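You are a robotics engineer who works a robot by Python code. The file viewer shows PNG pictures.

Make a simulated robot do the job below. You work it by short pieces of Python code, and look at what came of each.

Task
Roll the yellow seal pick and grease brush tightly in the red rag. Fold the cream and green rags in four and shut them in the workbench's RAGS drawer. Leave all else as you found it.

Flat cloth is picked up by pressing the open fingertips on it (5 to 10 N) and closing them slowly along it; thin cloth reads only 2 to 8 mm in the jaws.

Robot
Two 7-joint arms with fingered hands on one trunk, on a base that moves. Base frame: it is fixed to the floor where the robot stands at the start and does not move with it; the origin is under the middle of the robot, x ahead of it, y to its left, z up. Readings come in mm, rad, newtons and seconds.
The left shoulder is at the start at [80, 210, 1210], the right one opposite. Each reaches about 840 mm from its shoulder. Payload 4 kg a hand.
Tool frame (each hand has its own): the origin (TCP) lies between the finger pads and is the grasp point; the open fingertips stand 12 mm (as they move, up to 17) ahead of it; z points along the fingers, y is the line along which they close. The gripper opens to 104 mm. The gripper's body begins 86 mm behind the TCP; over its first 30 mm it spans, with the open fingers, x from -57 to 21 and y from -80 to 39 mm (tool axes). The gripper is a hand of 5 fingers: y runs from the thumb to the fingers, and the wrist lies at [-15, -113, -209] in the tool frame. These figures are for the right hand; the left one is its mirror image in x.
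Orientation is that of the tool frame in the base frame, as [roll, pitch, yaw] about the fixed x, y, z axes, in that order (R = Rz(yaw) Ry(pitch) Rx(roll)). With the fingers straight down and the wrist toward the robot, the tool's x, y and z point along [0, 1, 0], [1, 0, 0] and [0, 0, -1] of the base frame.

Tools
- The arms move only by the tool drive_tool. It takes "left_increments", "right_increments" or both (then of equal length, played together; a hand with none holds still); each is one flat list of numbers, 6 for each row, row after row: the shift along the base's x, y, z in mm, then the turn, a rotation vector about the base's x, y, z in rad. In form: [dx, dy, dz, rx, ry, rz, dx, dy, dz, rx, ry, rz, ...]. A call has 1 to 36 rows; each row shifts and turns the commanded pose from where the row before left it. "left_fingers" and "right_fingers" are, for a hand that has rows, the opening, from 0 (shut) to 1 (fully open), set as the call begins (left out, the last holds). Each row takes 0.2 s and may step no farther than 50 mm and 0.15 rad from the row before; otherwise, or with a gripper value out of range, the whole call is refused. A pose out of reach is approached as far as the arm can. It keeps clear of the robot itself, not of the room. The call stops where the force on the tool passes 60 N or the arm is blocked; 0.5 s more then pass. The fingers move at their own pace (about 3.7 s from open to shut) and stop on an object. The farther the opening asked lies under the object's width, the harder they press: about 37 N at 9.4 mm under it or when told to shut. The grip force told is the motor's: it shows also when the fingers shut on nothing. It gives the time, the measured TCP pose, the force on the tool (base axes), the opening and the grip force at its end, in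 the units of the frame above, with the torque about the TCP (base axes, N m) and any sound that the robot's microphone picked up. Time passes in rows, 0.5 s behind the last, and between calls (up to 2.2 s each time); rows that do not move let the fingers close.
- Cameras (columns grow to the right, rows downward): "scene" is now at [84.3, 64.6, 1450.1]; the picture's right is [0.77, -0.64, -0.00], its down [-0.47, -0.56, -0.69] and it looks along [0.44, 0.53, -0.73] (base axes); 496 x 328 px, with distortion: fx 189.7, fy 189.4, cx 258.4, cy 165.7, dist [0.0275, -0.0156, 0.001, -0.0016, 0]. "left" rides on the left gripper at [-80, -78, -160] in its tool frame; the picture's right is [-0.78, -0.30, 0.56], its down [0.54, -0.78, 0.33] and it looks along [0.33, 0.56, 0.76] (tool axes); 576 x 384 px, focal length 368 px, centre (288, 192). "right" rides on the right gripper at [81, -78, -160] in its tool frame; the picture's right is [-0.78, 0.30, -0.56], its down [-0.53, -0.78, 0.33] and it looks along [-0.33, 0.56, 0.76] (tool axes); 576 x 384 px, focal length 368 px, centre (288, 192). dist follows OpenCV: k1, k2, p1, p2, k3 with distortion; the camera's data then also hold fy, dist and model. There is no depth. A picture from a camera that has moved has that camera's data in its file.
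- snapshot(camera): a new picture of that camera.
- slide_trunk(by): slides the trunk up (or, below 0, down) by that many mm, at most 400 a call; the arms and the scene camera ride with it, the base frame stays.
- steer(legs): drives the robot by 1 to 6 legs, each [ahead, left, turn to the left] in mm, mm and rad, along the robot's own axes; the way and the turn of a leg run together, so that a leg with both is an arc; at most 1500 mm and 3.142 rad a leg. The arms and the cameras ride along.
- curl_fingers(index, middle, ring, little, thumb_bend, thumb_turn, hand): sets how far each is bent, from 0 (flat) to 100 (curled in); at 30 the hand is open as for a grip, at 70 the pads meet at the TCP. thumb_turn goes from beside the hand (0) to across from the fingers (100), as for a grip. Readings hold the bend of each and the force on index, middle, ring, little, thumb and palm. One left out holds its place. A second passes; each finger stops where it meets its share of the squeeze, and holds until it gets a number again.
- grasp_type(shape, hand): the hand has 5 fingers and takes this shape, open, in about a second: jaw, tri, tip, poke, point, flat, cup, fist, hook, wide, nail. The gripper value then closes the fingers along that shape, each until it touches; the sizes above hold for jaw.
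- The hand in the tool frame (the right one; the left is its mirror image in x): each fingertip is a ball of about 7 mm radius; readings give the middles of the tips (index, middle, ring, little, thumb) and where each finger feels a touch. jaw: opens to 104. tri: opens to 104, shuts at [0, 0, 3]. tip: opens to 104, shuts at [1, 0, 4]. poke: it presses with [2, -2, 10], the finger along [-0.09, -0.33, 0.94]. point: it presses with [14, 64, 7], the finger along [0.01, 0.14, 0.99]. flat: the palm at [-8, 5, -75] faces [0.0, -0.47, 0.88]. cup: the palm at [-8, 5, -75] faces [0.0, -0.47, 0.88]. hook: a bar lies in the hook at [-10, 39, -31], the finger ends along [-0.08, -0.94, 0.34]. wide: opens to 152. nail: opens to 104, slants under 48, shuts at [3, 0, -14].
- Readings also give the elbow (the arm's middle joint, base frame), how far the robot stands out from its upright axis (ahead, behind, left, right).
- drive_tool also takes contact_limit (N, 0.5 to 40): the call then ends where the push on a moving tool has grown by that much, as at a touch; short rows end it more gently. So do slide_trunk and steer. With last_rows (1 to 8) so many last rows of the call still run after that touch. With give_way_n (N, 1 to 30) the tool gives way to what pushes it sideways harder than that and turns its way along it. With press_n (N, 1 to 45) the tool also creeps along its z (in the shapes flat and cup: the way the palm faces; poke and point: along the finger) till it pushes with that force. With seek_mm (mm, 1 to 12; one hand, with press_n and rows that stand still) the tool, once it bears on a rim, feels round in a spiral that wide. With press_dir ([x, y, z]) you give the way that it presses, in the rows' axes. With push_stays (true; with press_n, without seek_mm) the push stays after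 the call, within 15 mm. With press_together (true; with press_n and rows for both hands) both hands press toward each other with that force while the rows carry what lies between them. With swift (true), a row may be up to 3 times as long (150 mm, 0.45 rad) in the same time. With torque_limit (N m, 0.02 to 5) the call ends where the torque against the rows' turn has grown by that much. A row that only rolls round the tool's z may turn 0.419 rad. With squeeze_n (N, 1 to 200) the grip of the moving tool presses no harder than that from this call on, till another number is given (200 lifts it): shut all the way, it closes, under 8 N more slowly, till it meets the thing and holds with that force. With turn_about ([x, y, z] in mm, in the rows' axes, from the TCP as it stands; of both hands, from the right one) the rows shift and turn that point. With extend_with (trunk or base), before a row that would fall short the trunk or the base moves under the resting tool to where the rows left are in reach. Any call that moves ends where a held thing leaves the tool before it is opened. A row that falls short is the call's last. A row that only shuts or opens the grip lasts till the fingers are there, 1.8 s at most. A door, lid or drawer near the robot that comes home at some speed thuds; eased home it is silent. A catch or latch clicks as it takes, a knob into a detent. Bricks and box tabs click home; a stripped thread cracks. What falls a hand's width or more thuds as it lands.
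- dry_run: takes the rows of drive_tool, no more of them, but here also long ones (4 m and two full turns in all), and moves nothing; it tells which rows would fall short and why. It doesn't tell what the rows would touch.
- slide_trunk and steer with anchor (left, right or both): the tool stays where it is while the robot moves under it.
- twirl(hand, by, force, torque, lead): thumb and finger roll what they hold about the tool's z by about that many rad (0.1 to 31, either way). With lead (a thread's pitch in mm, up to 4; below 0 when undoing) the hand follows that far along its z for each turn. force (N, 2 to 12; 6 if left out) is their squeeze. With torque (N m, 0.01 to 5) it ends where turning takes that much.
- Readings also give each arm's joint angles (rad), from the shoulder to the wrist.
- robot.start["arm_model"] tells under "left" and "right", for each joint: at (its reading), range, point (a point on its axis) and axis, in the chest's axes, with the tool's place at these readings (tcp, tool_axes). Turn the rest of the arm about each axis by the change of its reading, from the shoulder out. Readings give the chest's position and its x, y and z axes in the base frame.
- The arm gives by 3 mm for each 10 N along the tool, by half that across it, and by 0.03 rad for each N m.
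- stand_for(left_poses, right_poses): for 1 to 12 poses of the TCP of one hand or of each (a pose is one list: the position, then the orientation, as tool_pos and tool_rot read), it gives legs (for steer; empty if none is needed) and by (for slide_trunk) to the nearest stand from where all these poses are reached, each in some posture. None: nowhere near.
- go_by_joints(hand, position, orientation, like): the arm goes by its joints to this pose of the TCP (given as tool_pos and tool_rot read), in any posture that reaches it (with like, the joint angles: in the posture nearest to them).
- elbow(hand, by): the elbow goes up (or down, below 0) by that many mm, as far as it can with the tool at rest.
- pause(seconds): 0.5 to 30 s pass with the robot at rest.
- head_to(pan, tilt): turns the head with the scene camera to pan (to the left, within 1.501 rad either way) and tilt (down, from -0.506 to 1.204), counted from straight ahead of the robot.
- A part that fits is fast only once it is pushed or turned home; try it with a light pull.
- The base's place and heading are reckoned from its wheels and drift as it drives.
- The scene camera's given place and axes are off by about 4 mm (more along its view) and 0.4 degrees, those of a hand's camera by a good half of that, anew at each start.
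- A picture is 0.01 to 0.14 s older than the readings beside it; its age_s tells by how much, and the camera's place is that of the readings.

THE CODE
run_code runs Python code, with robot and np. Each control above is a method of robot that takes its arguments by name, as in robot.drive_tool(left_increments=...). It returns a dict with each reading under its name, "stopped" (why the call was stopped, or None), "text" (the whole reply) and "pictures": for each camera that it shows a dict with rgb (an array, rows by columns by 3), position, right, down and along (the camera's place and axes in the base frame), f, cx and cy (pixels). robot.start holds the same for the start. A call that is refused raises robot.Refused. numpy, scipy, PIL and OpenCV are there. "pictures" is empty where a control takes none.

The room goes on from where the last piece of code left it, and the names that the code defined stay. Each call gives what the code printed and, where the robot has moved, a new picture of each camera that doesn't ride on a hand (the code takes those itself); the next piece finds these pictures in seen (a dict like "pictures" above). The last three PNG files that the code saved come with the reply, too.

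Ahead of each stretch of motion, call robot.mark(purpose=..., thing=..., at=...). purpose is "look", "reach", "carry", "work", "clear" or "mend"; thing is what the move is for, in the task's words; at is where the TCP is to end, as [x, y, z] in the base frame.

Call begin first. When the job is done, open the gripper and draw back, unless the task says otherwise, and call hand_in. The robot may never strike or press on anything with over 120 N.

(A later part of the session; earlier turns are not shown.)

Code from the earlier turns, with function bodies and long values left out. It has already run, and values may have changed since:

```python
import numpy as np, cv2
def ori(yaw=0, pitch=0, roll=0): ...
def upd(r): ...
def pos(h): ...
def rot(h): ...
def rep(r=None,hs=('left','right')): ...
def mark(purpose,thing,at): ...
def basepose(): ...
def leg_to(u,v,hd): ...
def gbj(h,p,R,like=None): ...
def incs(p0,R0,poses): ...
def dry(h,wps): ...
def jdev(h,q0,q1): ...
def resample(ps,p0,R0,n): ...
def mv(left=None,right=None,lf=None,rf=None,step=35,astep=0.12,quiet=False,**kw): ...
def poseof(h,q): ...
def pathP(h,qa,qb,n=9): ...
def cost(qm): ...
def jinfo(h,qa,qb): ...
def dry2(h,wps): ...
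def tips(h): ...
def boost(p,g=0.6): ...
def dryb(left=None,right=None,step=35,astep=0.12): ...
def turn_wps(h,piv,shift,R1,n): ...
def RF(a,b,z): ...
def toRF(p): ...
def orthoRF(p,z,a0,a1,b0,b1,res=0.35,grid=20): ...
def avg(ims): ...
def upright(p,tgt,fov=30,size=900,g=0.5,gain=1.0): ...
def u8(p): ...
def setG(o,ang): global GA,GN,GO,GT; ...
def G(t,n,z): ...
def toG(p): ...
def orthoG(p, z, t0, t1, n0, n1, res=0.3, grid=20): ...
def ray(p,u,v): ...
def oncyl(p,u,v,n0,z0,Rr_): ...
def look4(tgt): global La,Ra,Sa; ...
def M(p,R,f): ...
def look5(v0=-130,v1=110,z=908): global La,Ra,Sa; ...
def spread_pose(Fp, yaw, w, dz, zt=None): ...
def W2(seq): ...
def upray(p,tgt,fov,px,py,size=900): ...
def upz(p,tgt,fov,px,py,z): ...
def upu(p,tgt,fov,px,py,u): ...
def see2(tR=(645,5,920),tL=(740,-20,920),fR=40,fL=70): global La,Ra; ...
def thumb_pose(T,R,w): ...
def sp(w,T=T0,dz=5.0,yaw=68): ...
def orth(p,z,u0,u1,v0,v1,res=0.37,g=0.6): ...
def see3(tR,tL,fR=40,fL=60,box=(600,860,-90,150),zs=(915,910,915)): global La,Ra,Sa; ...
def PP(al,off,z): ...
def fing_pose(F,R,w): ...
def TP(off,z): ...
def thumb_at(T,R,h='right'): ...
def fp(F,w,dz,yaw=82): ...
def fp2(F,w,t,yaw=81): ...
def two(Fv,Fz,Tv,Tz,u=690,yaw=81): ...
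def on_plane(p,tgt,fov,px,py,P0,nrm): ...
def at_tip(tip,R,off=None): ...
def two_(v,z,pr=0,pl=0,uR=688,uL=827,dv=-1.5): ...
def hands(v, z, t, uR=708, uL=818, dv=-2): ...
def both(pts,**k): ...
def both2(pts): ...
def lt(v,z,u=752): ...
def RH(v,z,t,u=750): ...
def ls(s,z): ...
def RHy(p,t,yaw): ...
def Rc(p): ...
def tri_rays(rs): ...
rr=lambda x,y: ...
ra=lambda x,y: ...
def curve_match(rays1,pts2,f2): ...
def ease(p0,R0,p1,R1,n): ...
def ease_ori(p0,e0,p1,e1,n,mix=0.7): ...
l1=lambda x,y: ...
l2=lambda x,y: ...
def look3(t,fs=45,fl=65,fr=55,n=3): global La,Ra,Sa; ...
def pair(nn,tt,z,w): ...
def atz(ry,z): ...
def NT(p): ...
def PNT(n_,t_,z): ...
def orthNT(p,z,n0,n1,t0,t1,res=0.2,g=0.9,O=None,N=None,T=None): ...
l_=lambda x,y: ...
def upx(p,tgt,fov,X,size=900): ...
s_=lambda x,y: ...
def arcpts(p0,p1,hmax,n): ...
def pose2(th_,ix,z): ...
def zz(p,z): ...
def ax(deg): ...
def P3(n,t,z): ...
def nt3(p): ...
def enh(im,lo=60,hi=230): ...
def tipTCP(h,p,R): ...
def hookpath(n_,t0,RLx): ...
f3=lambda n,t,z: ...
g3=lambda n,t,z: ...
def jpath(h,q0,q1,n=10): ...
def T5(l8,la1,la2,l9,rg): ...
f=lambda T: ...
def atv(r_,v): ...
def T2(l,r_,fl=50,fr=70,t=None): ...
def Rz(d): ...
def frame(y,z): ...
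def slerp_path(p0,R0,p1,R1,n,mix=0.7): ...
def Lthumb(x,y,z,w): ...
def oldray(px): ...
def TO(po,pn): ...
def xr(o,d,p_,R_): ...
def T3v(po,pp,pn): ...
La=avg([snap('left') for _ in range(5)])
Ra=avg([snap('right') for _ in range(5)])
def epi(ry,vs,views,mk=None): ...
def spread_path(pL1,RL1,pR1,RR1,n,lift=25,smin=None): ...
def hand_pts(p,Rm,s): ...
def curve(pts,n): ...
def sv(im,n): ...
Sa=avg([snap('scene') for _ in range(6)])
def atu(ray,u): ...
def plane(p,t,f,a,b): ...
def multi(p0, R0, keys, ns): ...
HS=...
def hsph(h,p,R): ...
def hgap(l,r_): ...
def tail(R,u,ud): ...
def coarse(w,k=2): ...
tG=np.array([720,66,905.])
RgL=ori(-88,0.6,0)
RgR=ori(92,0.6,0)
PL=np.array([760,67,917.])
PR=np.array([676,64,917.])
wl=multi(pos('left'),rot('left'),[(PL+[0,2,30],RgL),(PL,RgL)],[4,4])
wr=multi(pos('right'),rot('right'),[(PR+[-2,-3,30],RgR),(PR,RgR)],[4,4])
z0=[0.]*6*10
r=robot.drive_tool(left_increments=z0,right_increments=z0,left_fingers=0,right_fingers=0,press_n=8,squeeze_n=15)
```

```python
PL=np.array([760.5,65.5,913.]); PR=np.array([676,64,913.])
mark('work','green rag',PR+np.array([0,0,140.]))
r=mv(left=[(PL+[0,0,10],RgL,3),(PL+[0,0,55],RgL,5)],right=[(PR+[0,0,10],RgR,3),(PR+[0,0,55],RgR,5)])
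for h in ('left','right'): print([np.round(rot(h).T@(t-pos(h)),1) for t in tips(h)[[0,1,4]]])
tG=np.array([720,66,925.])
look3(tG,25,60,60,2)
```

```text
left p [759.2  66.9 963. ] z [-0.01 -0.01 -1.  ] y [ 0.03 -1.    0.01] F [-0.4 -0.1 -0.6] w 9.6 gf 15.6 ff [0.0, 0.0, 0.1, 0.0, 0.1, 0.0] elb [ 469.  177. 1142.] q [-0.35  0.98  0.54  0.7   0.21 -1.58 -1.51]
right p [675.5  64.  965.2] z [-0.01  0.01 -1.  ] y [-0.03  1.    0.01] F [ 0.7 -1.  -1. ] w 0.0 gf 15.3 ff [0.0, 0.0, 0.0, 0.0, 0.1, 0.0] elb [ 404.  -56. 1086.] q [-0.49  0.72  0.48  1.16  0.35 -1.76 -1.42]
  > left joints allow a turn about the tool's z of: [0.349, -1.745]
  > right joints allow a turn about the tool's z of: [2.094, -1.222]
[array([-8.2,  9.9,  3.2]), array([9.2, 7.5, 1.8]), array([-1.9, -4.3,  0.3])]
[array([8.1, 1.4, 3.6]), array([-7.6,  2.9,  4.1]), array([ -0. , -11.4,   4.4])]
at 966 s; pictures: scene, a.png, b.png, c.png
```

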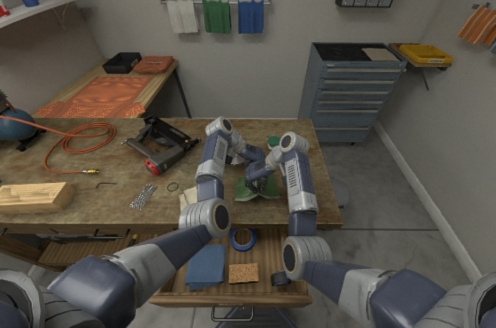

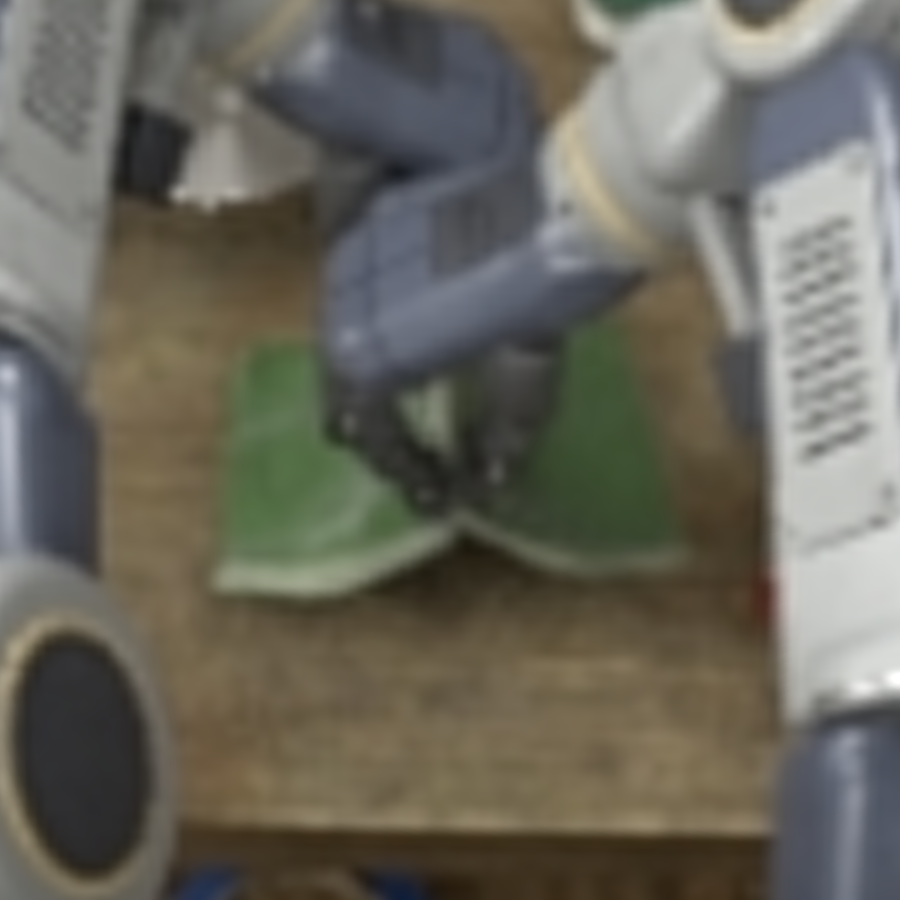

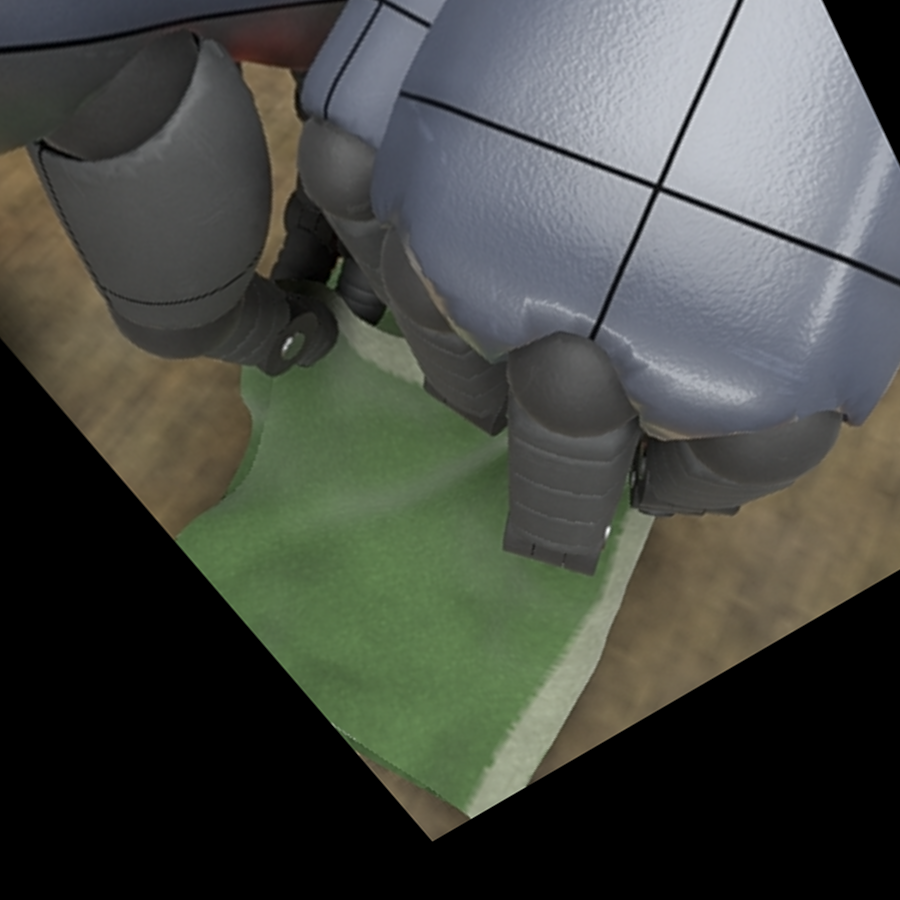

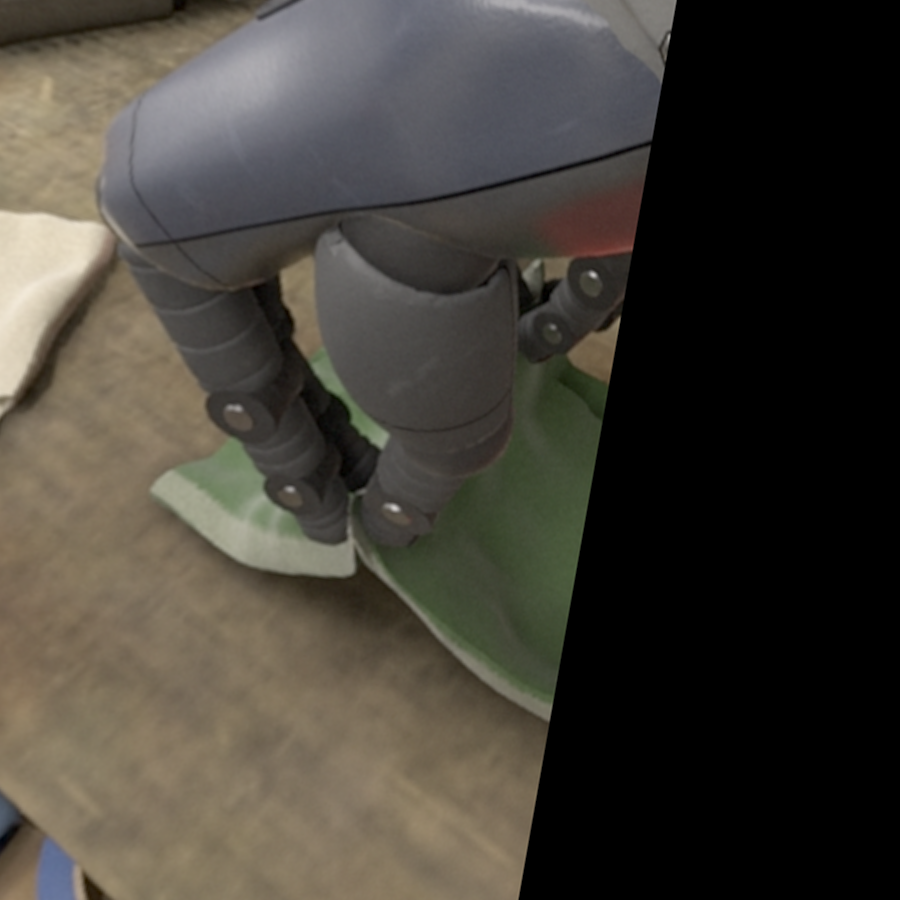

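```python
wl=[(PL+[-3,0,135],RgL,7)]; wr=[(PR+[-3,0,135],RgR,7)]
dryb(left=wl,right=wr)
r=mv(left=wl,right=wr)
tG=np.array([715,66,980.])
look3(tG,25,60,60,2)
```

```text
7 ['every row is in reach']
left p [ 758.4   65.9 1047.7] z [ 0.   -0.01 -1.  ] y [ 0.03 -1.    0.01] F [-0.9  0.3 -0.1] w 9.6 gf 14.9 ff [0.0, 0.0, 0.0, 0.0, 0.0, 0.0] elb [ 481.  168. 1163.] q [-0.37  1.07  0.51  0.85  0.21 -1.76 -1.4 ]
right p [ 673.9   64.4 1047.5] z [ 0.    0.01 -1.  ] y [-0.04  1.    0.01] F [0.9 0.6 0.6] w 0.0 gf 14.8 ff [0.0, 0.0, 0.0, 0.0, 0.0, 0.0] elb [ 428.  -45. 1108.] q [-0.49  0.84  0.44  1.27  0.35 -1.94 -1.31]
  > left joints allow a turn about the tool's z of: [0.524, -1.745]
  > right joints allow a turn about the tool's z of: [2.094, -1.396]
at 968 s; pictures: scene, a.png, b.png, c.png
```

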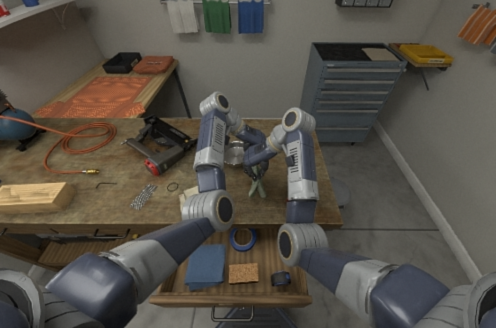

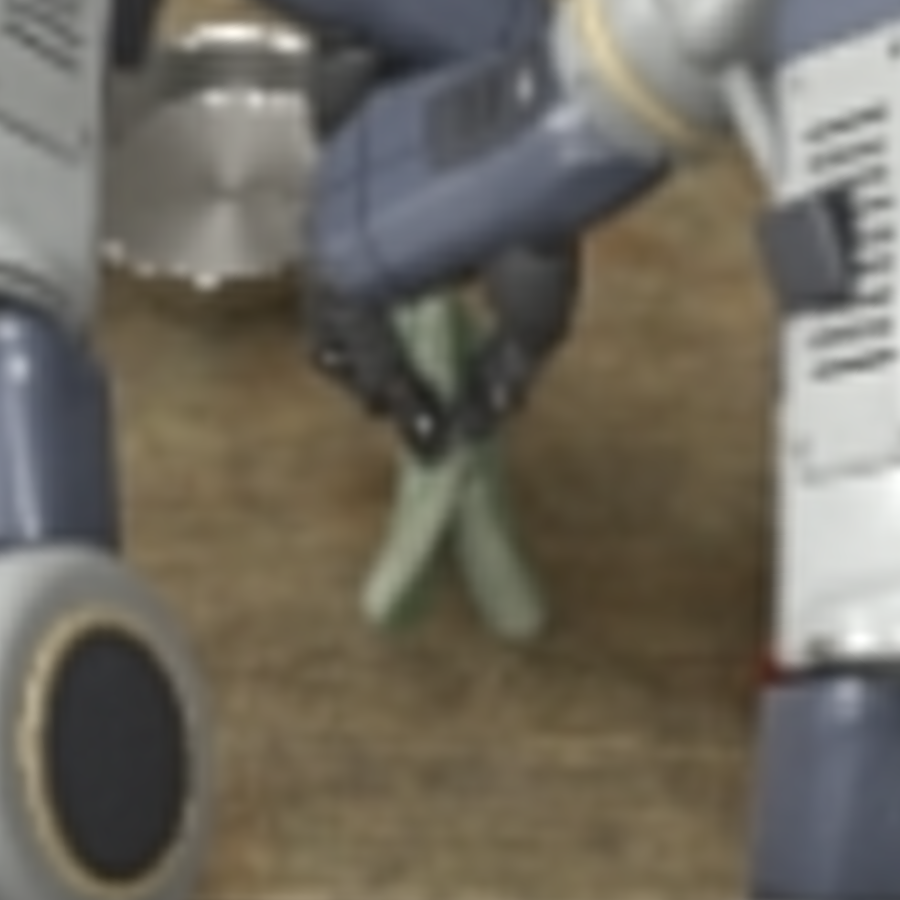

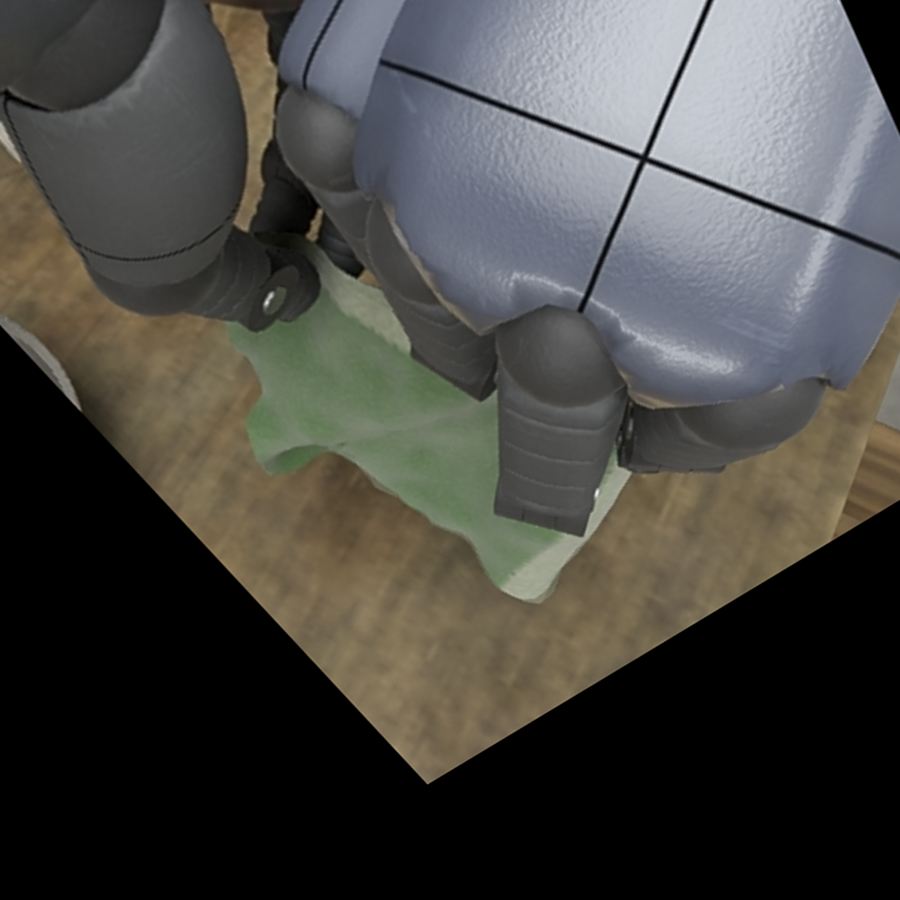

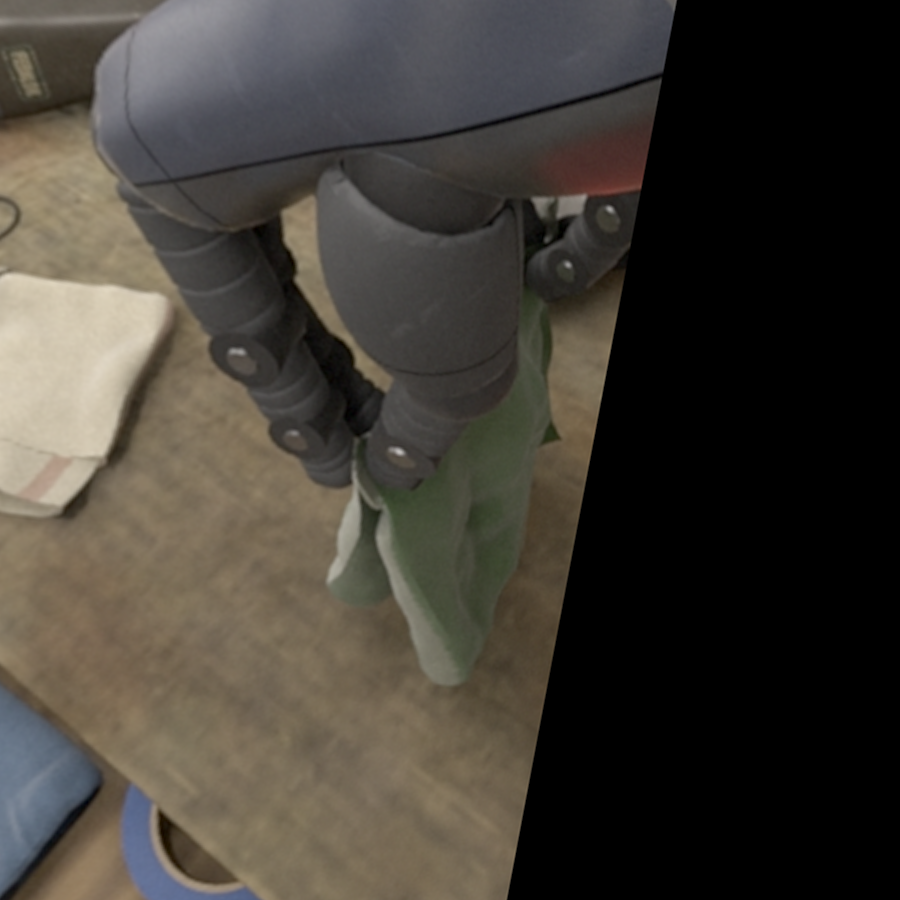

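```python
print(tri_rays([upray(Sa,tG,25,388,628),upray(Ra,tG,60,360,603)]))
print(tri_rays([upray(Sa,tG,25,520,634),upray(Ra,tG,60,447,684)]))
print(tri_rays([upray(La,tG,60,540,600),upray(Ra,tG,60,345,598)]))
sh=np.array([0,-195.,0])
def pair(u,v,z,lean=0,sp=84.5,yaw=0):
    d=np.array([np.cos(np.radians(yaw+1)),np.sin(np.radians(yaw+1)),0])*sp/2
    c=np.array([u,v,z],float)
    return (c+d,ori(-88+yaw,0.6-lean,0)),(c-d,ori(92+yaw,0.6+lean,0))
keys=[(600,290,1045,0),(475,325,1010,5),(464,335,900,12),(464,325,850,15),(464,280,835,15),(464,215,765,12)]
kl=[pair(*k)[0] for k in keys]; kr=[pair(*k)[1] for k in keys]
wl=multi(pos('left'),rot('left'),[(p+sh,R) for p,R in kl],[5,5,5,3,3,5]); wr=multi(pos('right'),rot('right'),[(p+sh,R) for p,R in kr],[5,5,5,3,3,5])
dryb(left=wl,right=wr); print(min(hgap(a,b) for a,b in zip(wl,wr)))
```

```text
(array([674.3,  83.2, 915.5]), [6.9, 6.9])
(array([662.9,  33.9, 933.4]), [6.8, 6.8])
(array([668.1,  82.5, 917.1]), [0.6, 0.6])
26 ['every row is in reach']
9.1708038181187
at 969 s; pictures: scene
```

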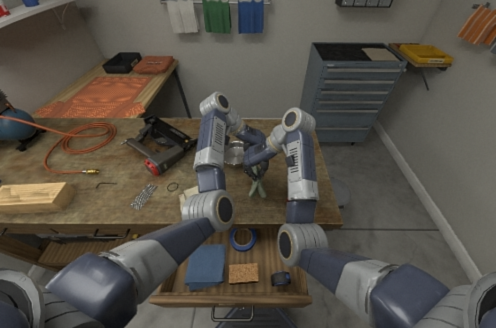

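```python
keys=[(660,68,1062,0),(560,80,1055,2),(480,100,1010,4)]
kl=[pair(*k)[0] for k in keys]; kr=[pair(*k)[1] for k in keys]
wl=multi(pos('left'),rot('left'),kl,[5,5,6]); wr=multi(pos('right'),rot('right'),kr,[5,5,6])
dryb(left=wl,right=wr); print(min(hgap(a,b) for a,b in zip(wl,wr)))
keys2=keys+[(464,130,900,12),(464,130,860,15),(464,20,765,12)]
dryb(left=multi(pos('left'),rot('left'),[pair(*k)[0] for k in keys2],[5,5,6,5,3,6]),right=multi(pos('right'),rot('right'),[pair(*k)[1] for k in keys2],[5,5,6,5,3,6]))
```

```text
16 ['every row is in reach']
9.167427863993979
30 ['every row is in reach']
at 969 s; pictures: scene
```

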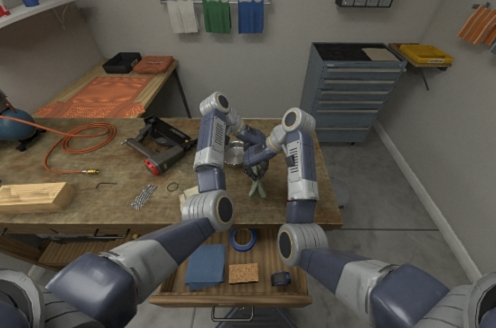

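```python
keys=[(660,68,1062,0),(560,80,1058,2),(475,105,1030,4)]
kl=[pair(*k)[0] for k in keys]; kr=[pair(*k)[1] for k in keys]
wl=multi(pos('left'),rot('left'),kl,[5,5,6]); wr=multi(pos('right'),rot('right'),kr,[5,5,6])
mark('carry','green rag',np.array([422,215,765.]))
r=mv(left=wl,right=wr)
r=robot.steer(legs=[leg_to(170,255,0)]); upd(r); print(r['stopped'],basepose(),pos('left'),pos('right'))
tG=np.array([480,280,800.])
look3(tG,35,60,60,3)
```

```text
left p [ 516.8  105.7 1029.8] z [ 0.    0.06 -1.  ] y [ 0.04 -1.   -0.06] F [-0.7 -1.2 -0.2] w 9.4 gf 15.3 ff [0.1, 0.0, 0.0, 0.0, 0.1, 0.1] elb [ 325.  266. 1031.] q [-0.08  0.33 -0.16  1.98  0.69 -2.01 -0.9 ]
right p [ 432.3  104.4 1029.9] z [-0.    0.08 -1.  ] y [-0.03  1.    0.08] F [ 1.6 -1.1  1.5] w 0.0 gf 15.3 ff [0.1, 0.1, 0.0, 0.1, 0.1, 0.1] elb [ 263. -136. 1022.] q [-0.65  0.14  0.1   2.12  0.62 -1.81 -0.76]
  > left joints allow a turn about the tool's z of: [2.793, -1.745]
  > right joints allow a turn about the tool's z of: [1.745, -1.396]
None (np.float64(163.188927459552), np.float64(251.81887132341984), np.float64(-0.0006990816987241244)) [ 516.212  299.773 1029.8  ] [ 431.161  298.526 1030.3  ]
at 975 s; pictures: scene, a.png, b.png, c.png
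```

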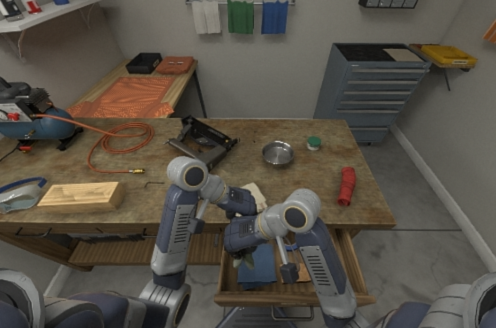

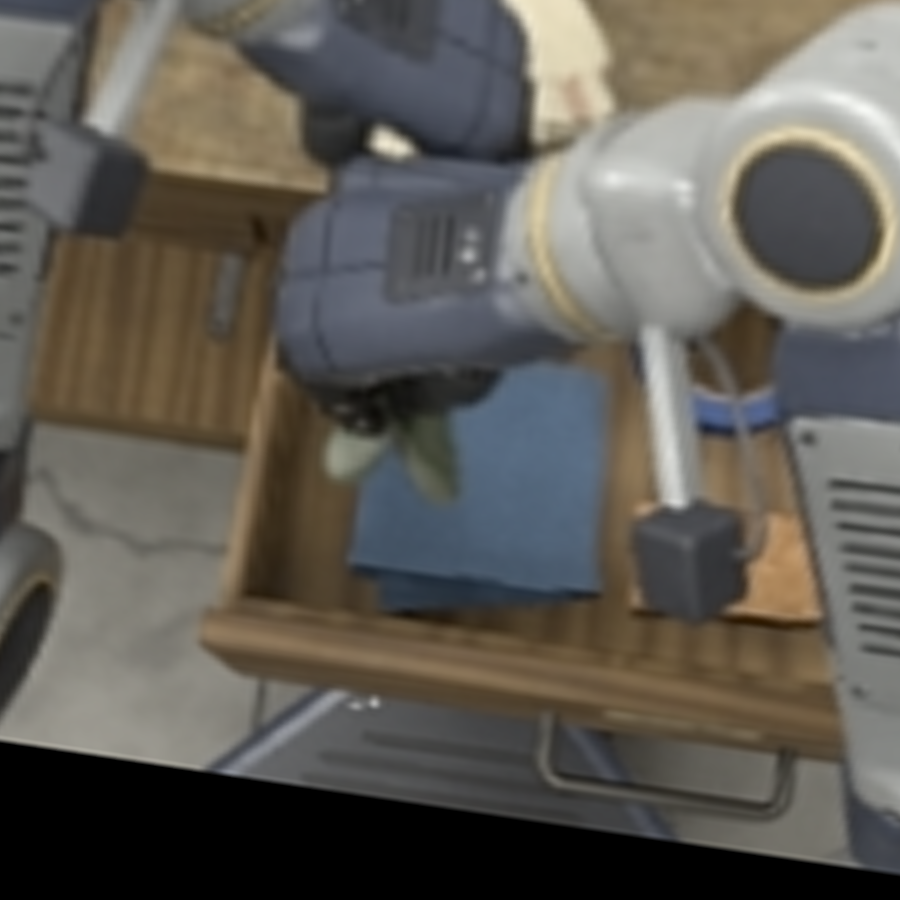

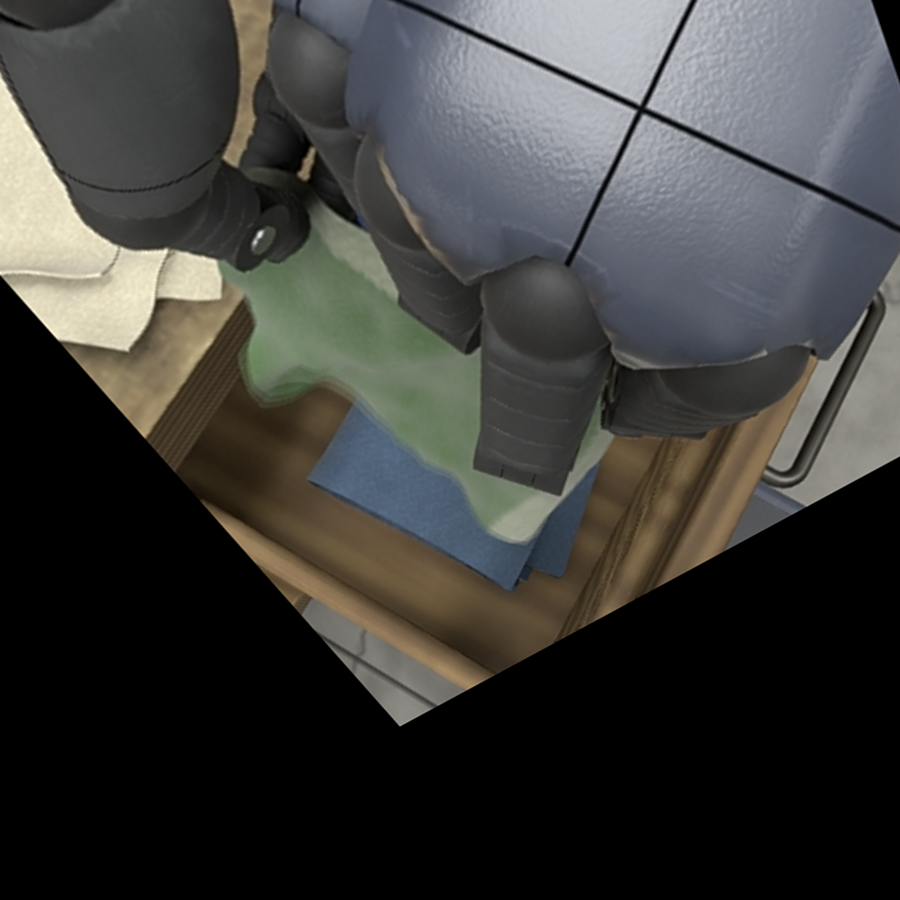

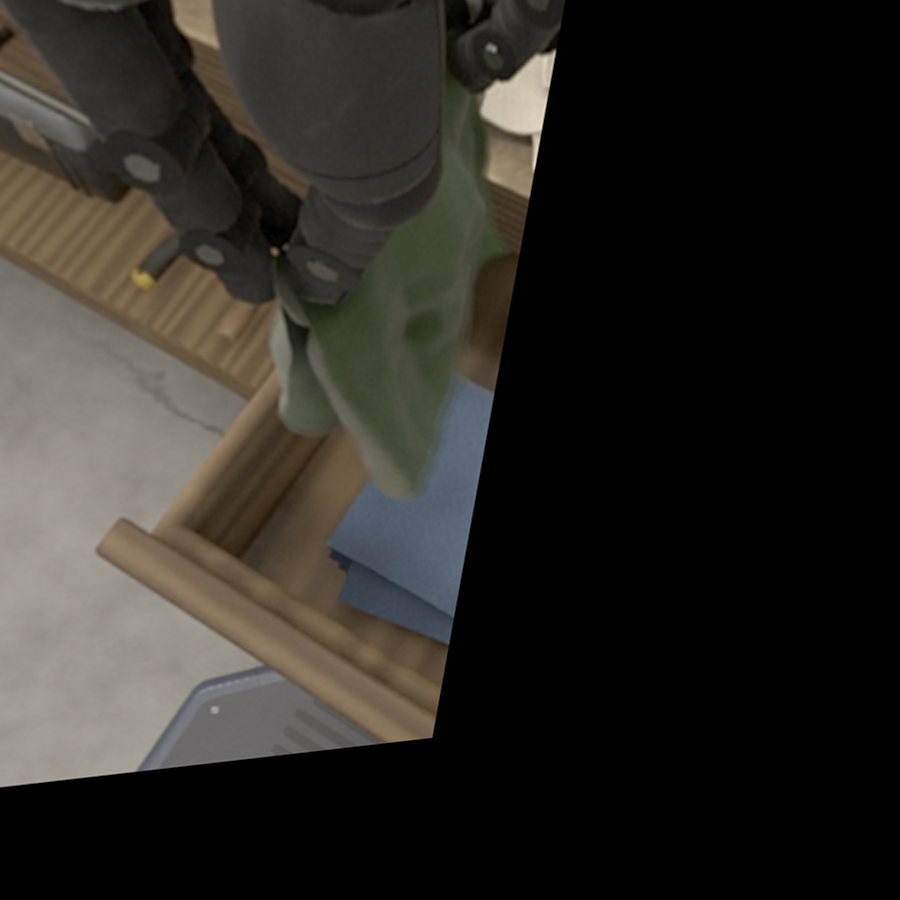

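```python
print('blue top corner',tri_rays([upray(La,tG,60,516,590),upray(Ra,tG,60,329,544)]))
print('blue low corner',tri_rays([upray(La,tG,60,563,577),upray(Ra,tG,60,339,600)]))
print('blue far-left',atz(upray(La,tG,60,308,482),735))
print('bench edge',atz(upray(La,tG,60,147,437),900),atz(upray(La,tG,60,248,298),900))
print('inner top corner',tri_rays([upray(Sa,tG,35,243,600),upray(Ra,tG,60,182,527)]))
print('front top outer corner',tri_rays([upray(Sa,tG,35,201,640),upray(Ra,tG,60,97,550)]))
print('front top inner corner',tri_rays([upray(Sa,tG,35,207,612),upray(Ra,tG,60,122,519)]))
for z in (830,840,850): print(z,'left wall inner top',atz(upray(La,tG,60,400,613),z).round(),atz(upray(Ra,tG,60,230,470),z).round(),'front inner',atz(upray(Ra,tG,60,300,600),z).round(),atz(upray(La,tG,60,640,530),z).round())
sv(orth(La,735,340,620,150,420,0.4),'b.png'); sv(orth(Ra,735,340,620,150,420,0.4),'c.png'); sv(orth(Sa,735,340,620,150,420,0.4),'a.png')
```

```text
blue top corner (array([412.7, 320.8, 743.2]), [0.1, 0.1])
blue low corner (array([390.8, 299.9, 731.5]), [1.3, 1.3])
blue far-left [551.6 326.1 735. ]
bench edge [572.9 355.5 900. ] [571.  286.8 900. ]
inner top corner (array([377.9, 376.8, 799.1]), [4.0, 4.0])
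front top outer corner (array([348.5, 386.9, 837.9]), [5.2, 5.2])
front top inner corner (array([364.7, 388.3, 832.7]), [3.9, 3.9])
830 left wall inner top [458. 364. 830.] [407. 359. 830.] front inner [373. 295. 830.] [379. 276. 830.]
840 left wall inner top [457. 364. 840.] [405. 355. 840.] front inner [372. 292. 840.] [381. 278. 840.]
850 left wall inner top [456. 364. 850.] [404. 350. 850.] front inner [372. 290. 850.] [382. 280. 850.]
at 975 s; pictures: b.png, c.png, a.png
```

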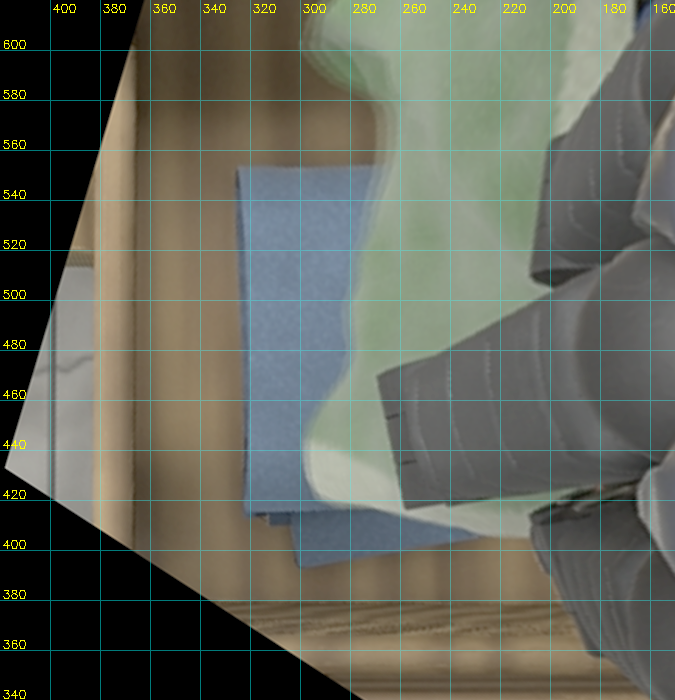

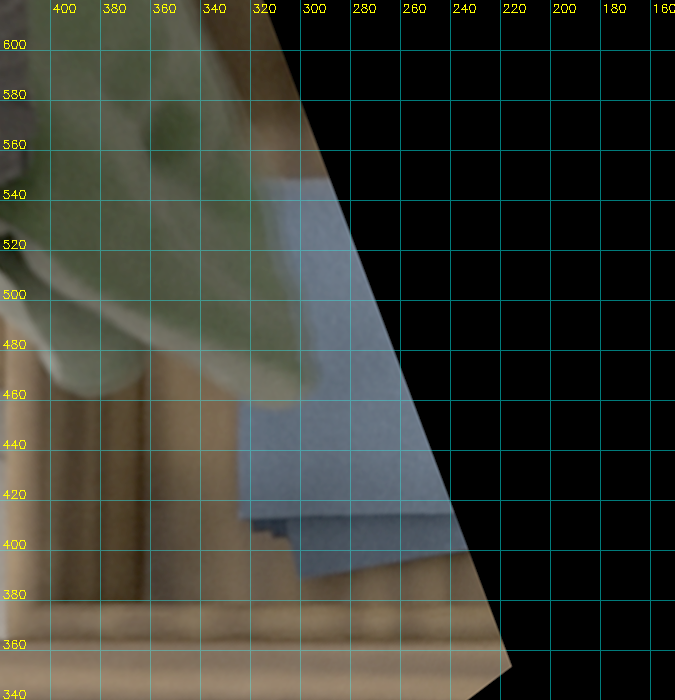

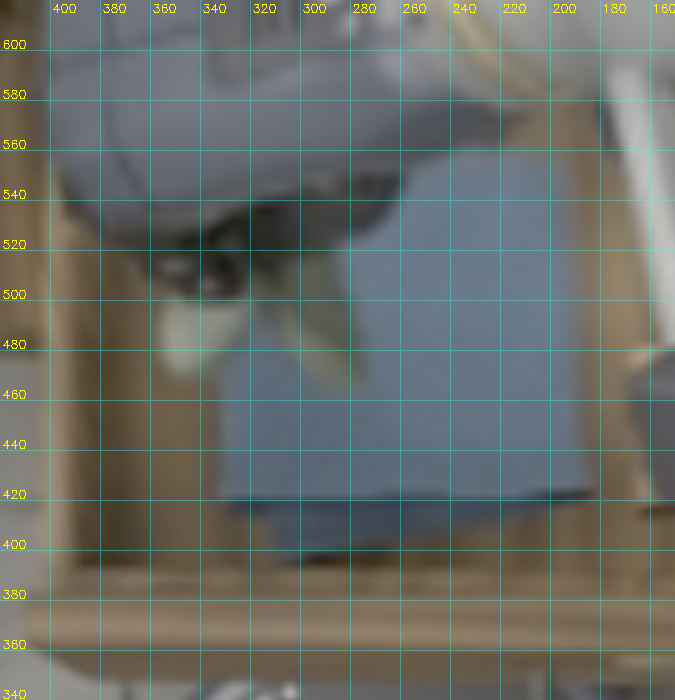

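```python
keys=[(468,395,990,6),(464,428,945,10),(464,412,900,14),(464,365,882,15),(464,305,860,15),(464,250,846,14)]
ns=[6,3,3,3,4,5]
kl=[pair(*k)[0] for k in keys]; kr=[pair(*k)[1] for k in keys]
wl=multi(pos('left'),rot('left'),kl,ns); wr=multi(pos('right'),rot('right'),kr,ns)
dryb(left=wl+[pair(464,208,765,5)[0]+(5,)],right=wr+[pair(464,208,765,5)[1]+(5,)]); print(min(hgap(a,b) for a,b in zip(wl,wr)))
def clear_drawer(h,w):
    m=1e9
    for p,R,_ in w:
        X=hsph(h,p,R); rr=HS[:,3]
        def dbox(lo,hi): return (np.linalg.norm(np.maximum(0,np.maximum(np.array(lo)-X,X-np.array(hi))),axis=1)-rr).min()
        m=min(m,dbox((364,364,716),(620,379,838)),dbox((347,-110,716),(378,390,852)),dbox((572,-250,856),(1200,2000,900)))
    return m
print(clear_drawer('left',wl),clear_drawer('right',wr))
print(clear_drawer('left',[pair(464,208,765,5)[0]+(5,)]),clear_drawer('right',[pair(464,208,765,5)[1]+(5,)]))
```

```text
29 ['every row is in reach']
9.054487323208136
8.016979989090714 28.315267158609217
9.64686308788714 21.816275533879548
at 976 s; pictures: scene
```

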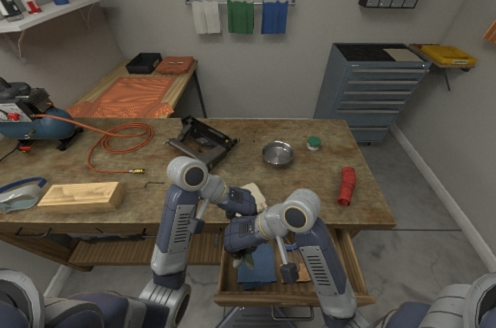

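```python
keys=[(466,395,990,6),(461,428,945,10),(461,412,900,14),(461,365,882,15),(461,305,860,15),(461,250,846,14)]
kl=[pair(*k)[0] for k in keys]; kr=[pair(*k)[1] for k in keys]
wl=multi(pos('left'),rot('left'),kl,ns); wr=multi(pos('right'),rot('right'),kr,ns)
mark('carry','green rag',np.array([419,208,765.]))
r=mv(left=wl[:21],right=wr[:21])
tG=np.array([470,310,810.])
look3(tG,25,60,60,2)
```

```text
left p [503.8 280.6 853.3] z [-0.01  0.24 -0.97] y [ 0.04 -0.97 -0.24] F [1.5 0.9 0.6] w 9.2 gf 15.2 ff [0.1, 0.0, 0.1, 0.1, 0.0, 0.0] elb [ 261.  488. 1022.] q [ 0.48  0.12 -0.99  1.64  0.44 -1.5  -1.  ]
right p [418.8 278.5 853. ] z [-0.01  0.26 -0.96] y [-0.03  0.96  0.26] F [-0.  1.  0.] w 0.0 gf 14.7 ff [0.0, 0.0, 0.0, 0.0, 0.0, 0.0] elb [ 165.  -12. 1037.] q [-0.62 -0.26  0.2   1.72  0.95 -1.19 -1.4 ]
  > left joints allow a turn about the tool's z of: [2.793, -1.047]
  > right joints allow a turn about the tool's z of: [1.396, -1.396]
at 981 s; pictures: scene, a.png, b.png, c.png
```

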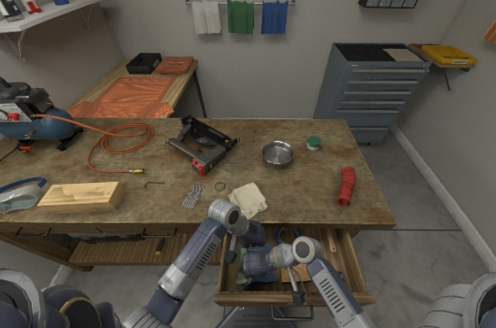

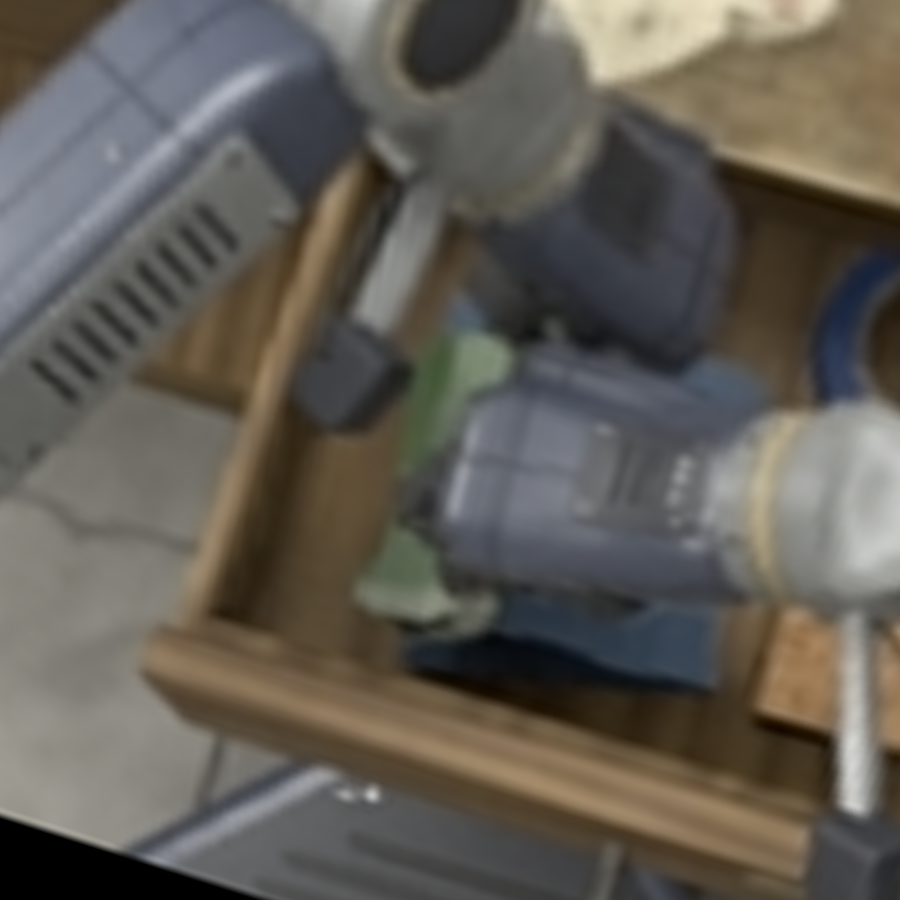

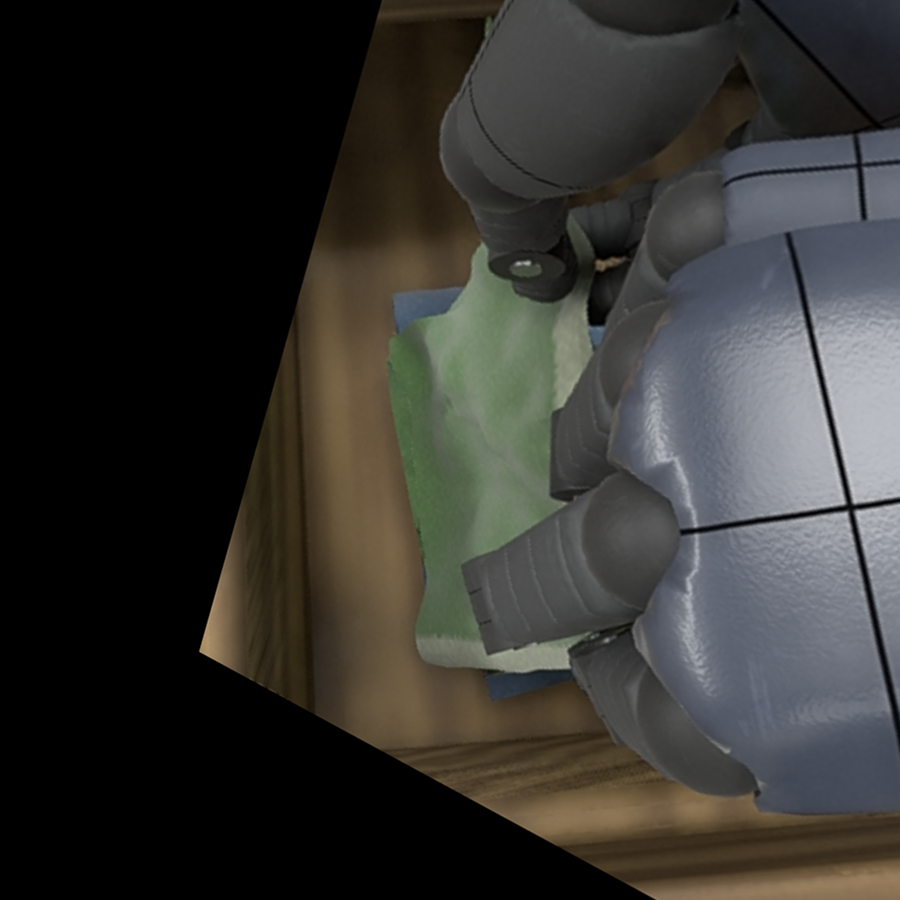

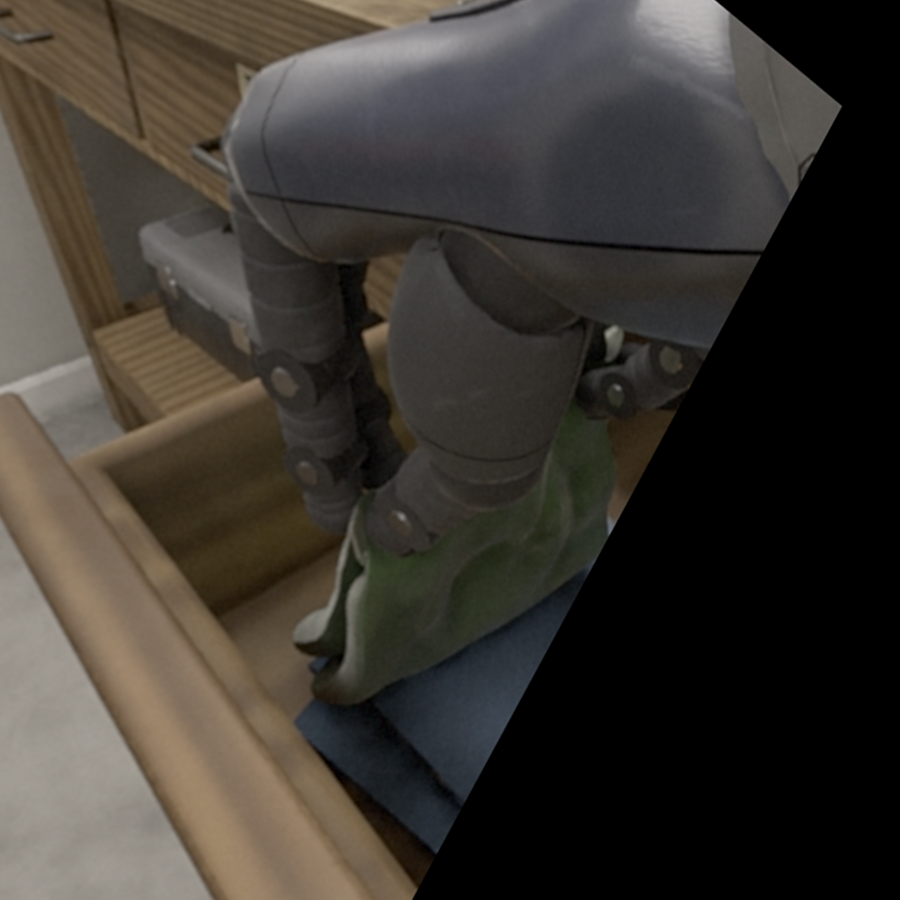

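```python
keys=[(462,254,834,14),(463,229,802,10),(463,210,767,6)]
kl=[pair(*k)[0] for k in keys]; kr=[pair(*k)[1] for k in keys]
wl=multi(pos('left'),rot('left'),kl,[3,4,5]); wr=multi(pos('right'),rot('right'),kr,[3,4,5])
dryb(left=wl,right=wr); print(clear_drawer('left',wl),clear_drawer('right',wr))
r=mv(left=wl,right=wr)
tG=np.array([470,255,755.])
look3(tG,22,70,60,2)
```

```text
12 ['every row is in reach']
9.242046793562736 20.866993306406755
left p [504.8 210.8 766.5] z [-0.    0.09 -1.  ] y [ 0.03 -1.   -0.09] F [1.5 1.  0.5] w 9.2 gf 15.4 ff [0.1, 0.0, 0.1, 0.1, 0.0, 0.1] elb [ 286.  493. 1026.] q [ 0.34  0.19 -1.05  1.27  0.65 -1.05 -1.04]
right p [420.1 209.4 766.9] z [-0.    0.12 -0.99] y [-0.04  0.99  0.12] F [1.1 0.1 3. ] w 0.0 gf 14.6 ff [0.0, 0.0, 0.0, 0.0, 0.1, 0.1] elb [ 160.   -9. 1038.] q [-0.59 -0.27  0.29  1.51  0.89 -1.17 -1.63]
  > left joints allow a turn about the tool's z of: [1.92, -1.745]
  > right joints allow a turn about the tool's z of: [1.396, -1.396]
at 984 s; pictures: scene, a.png, b.png, c.png
```

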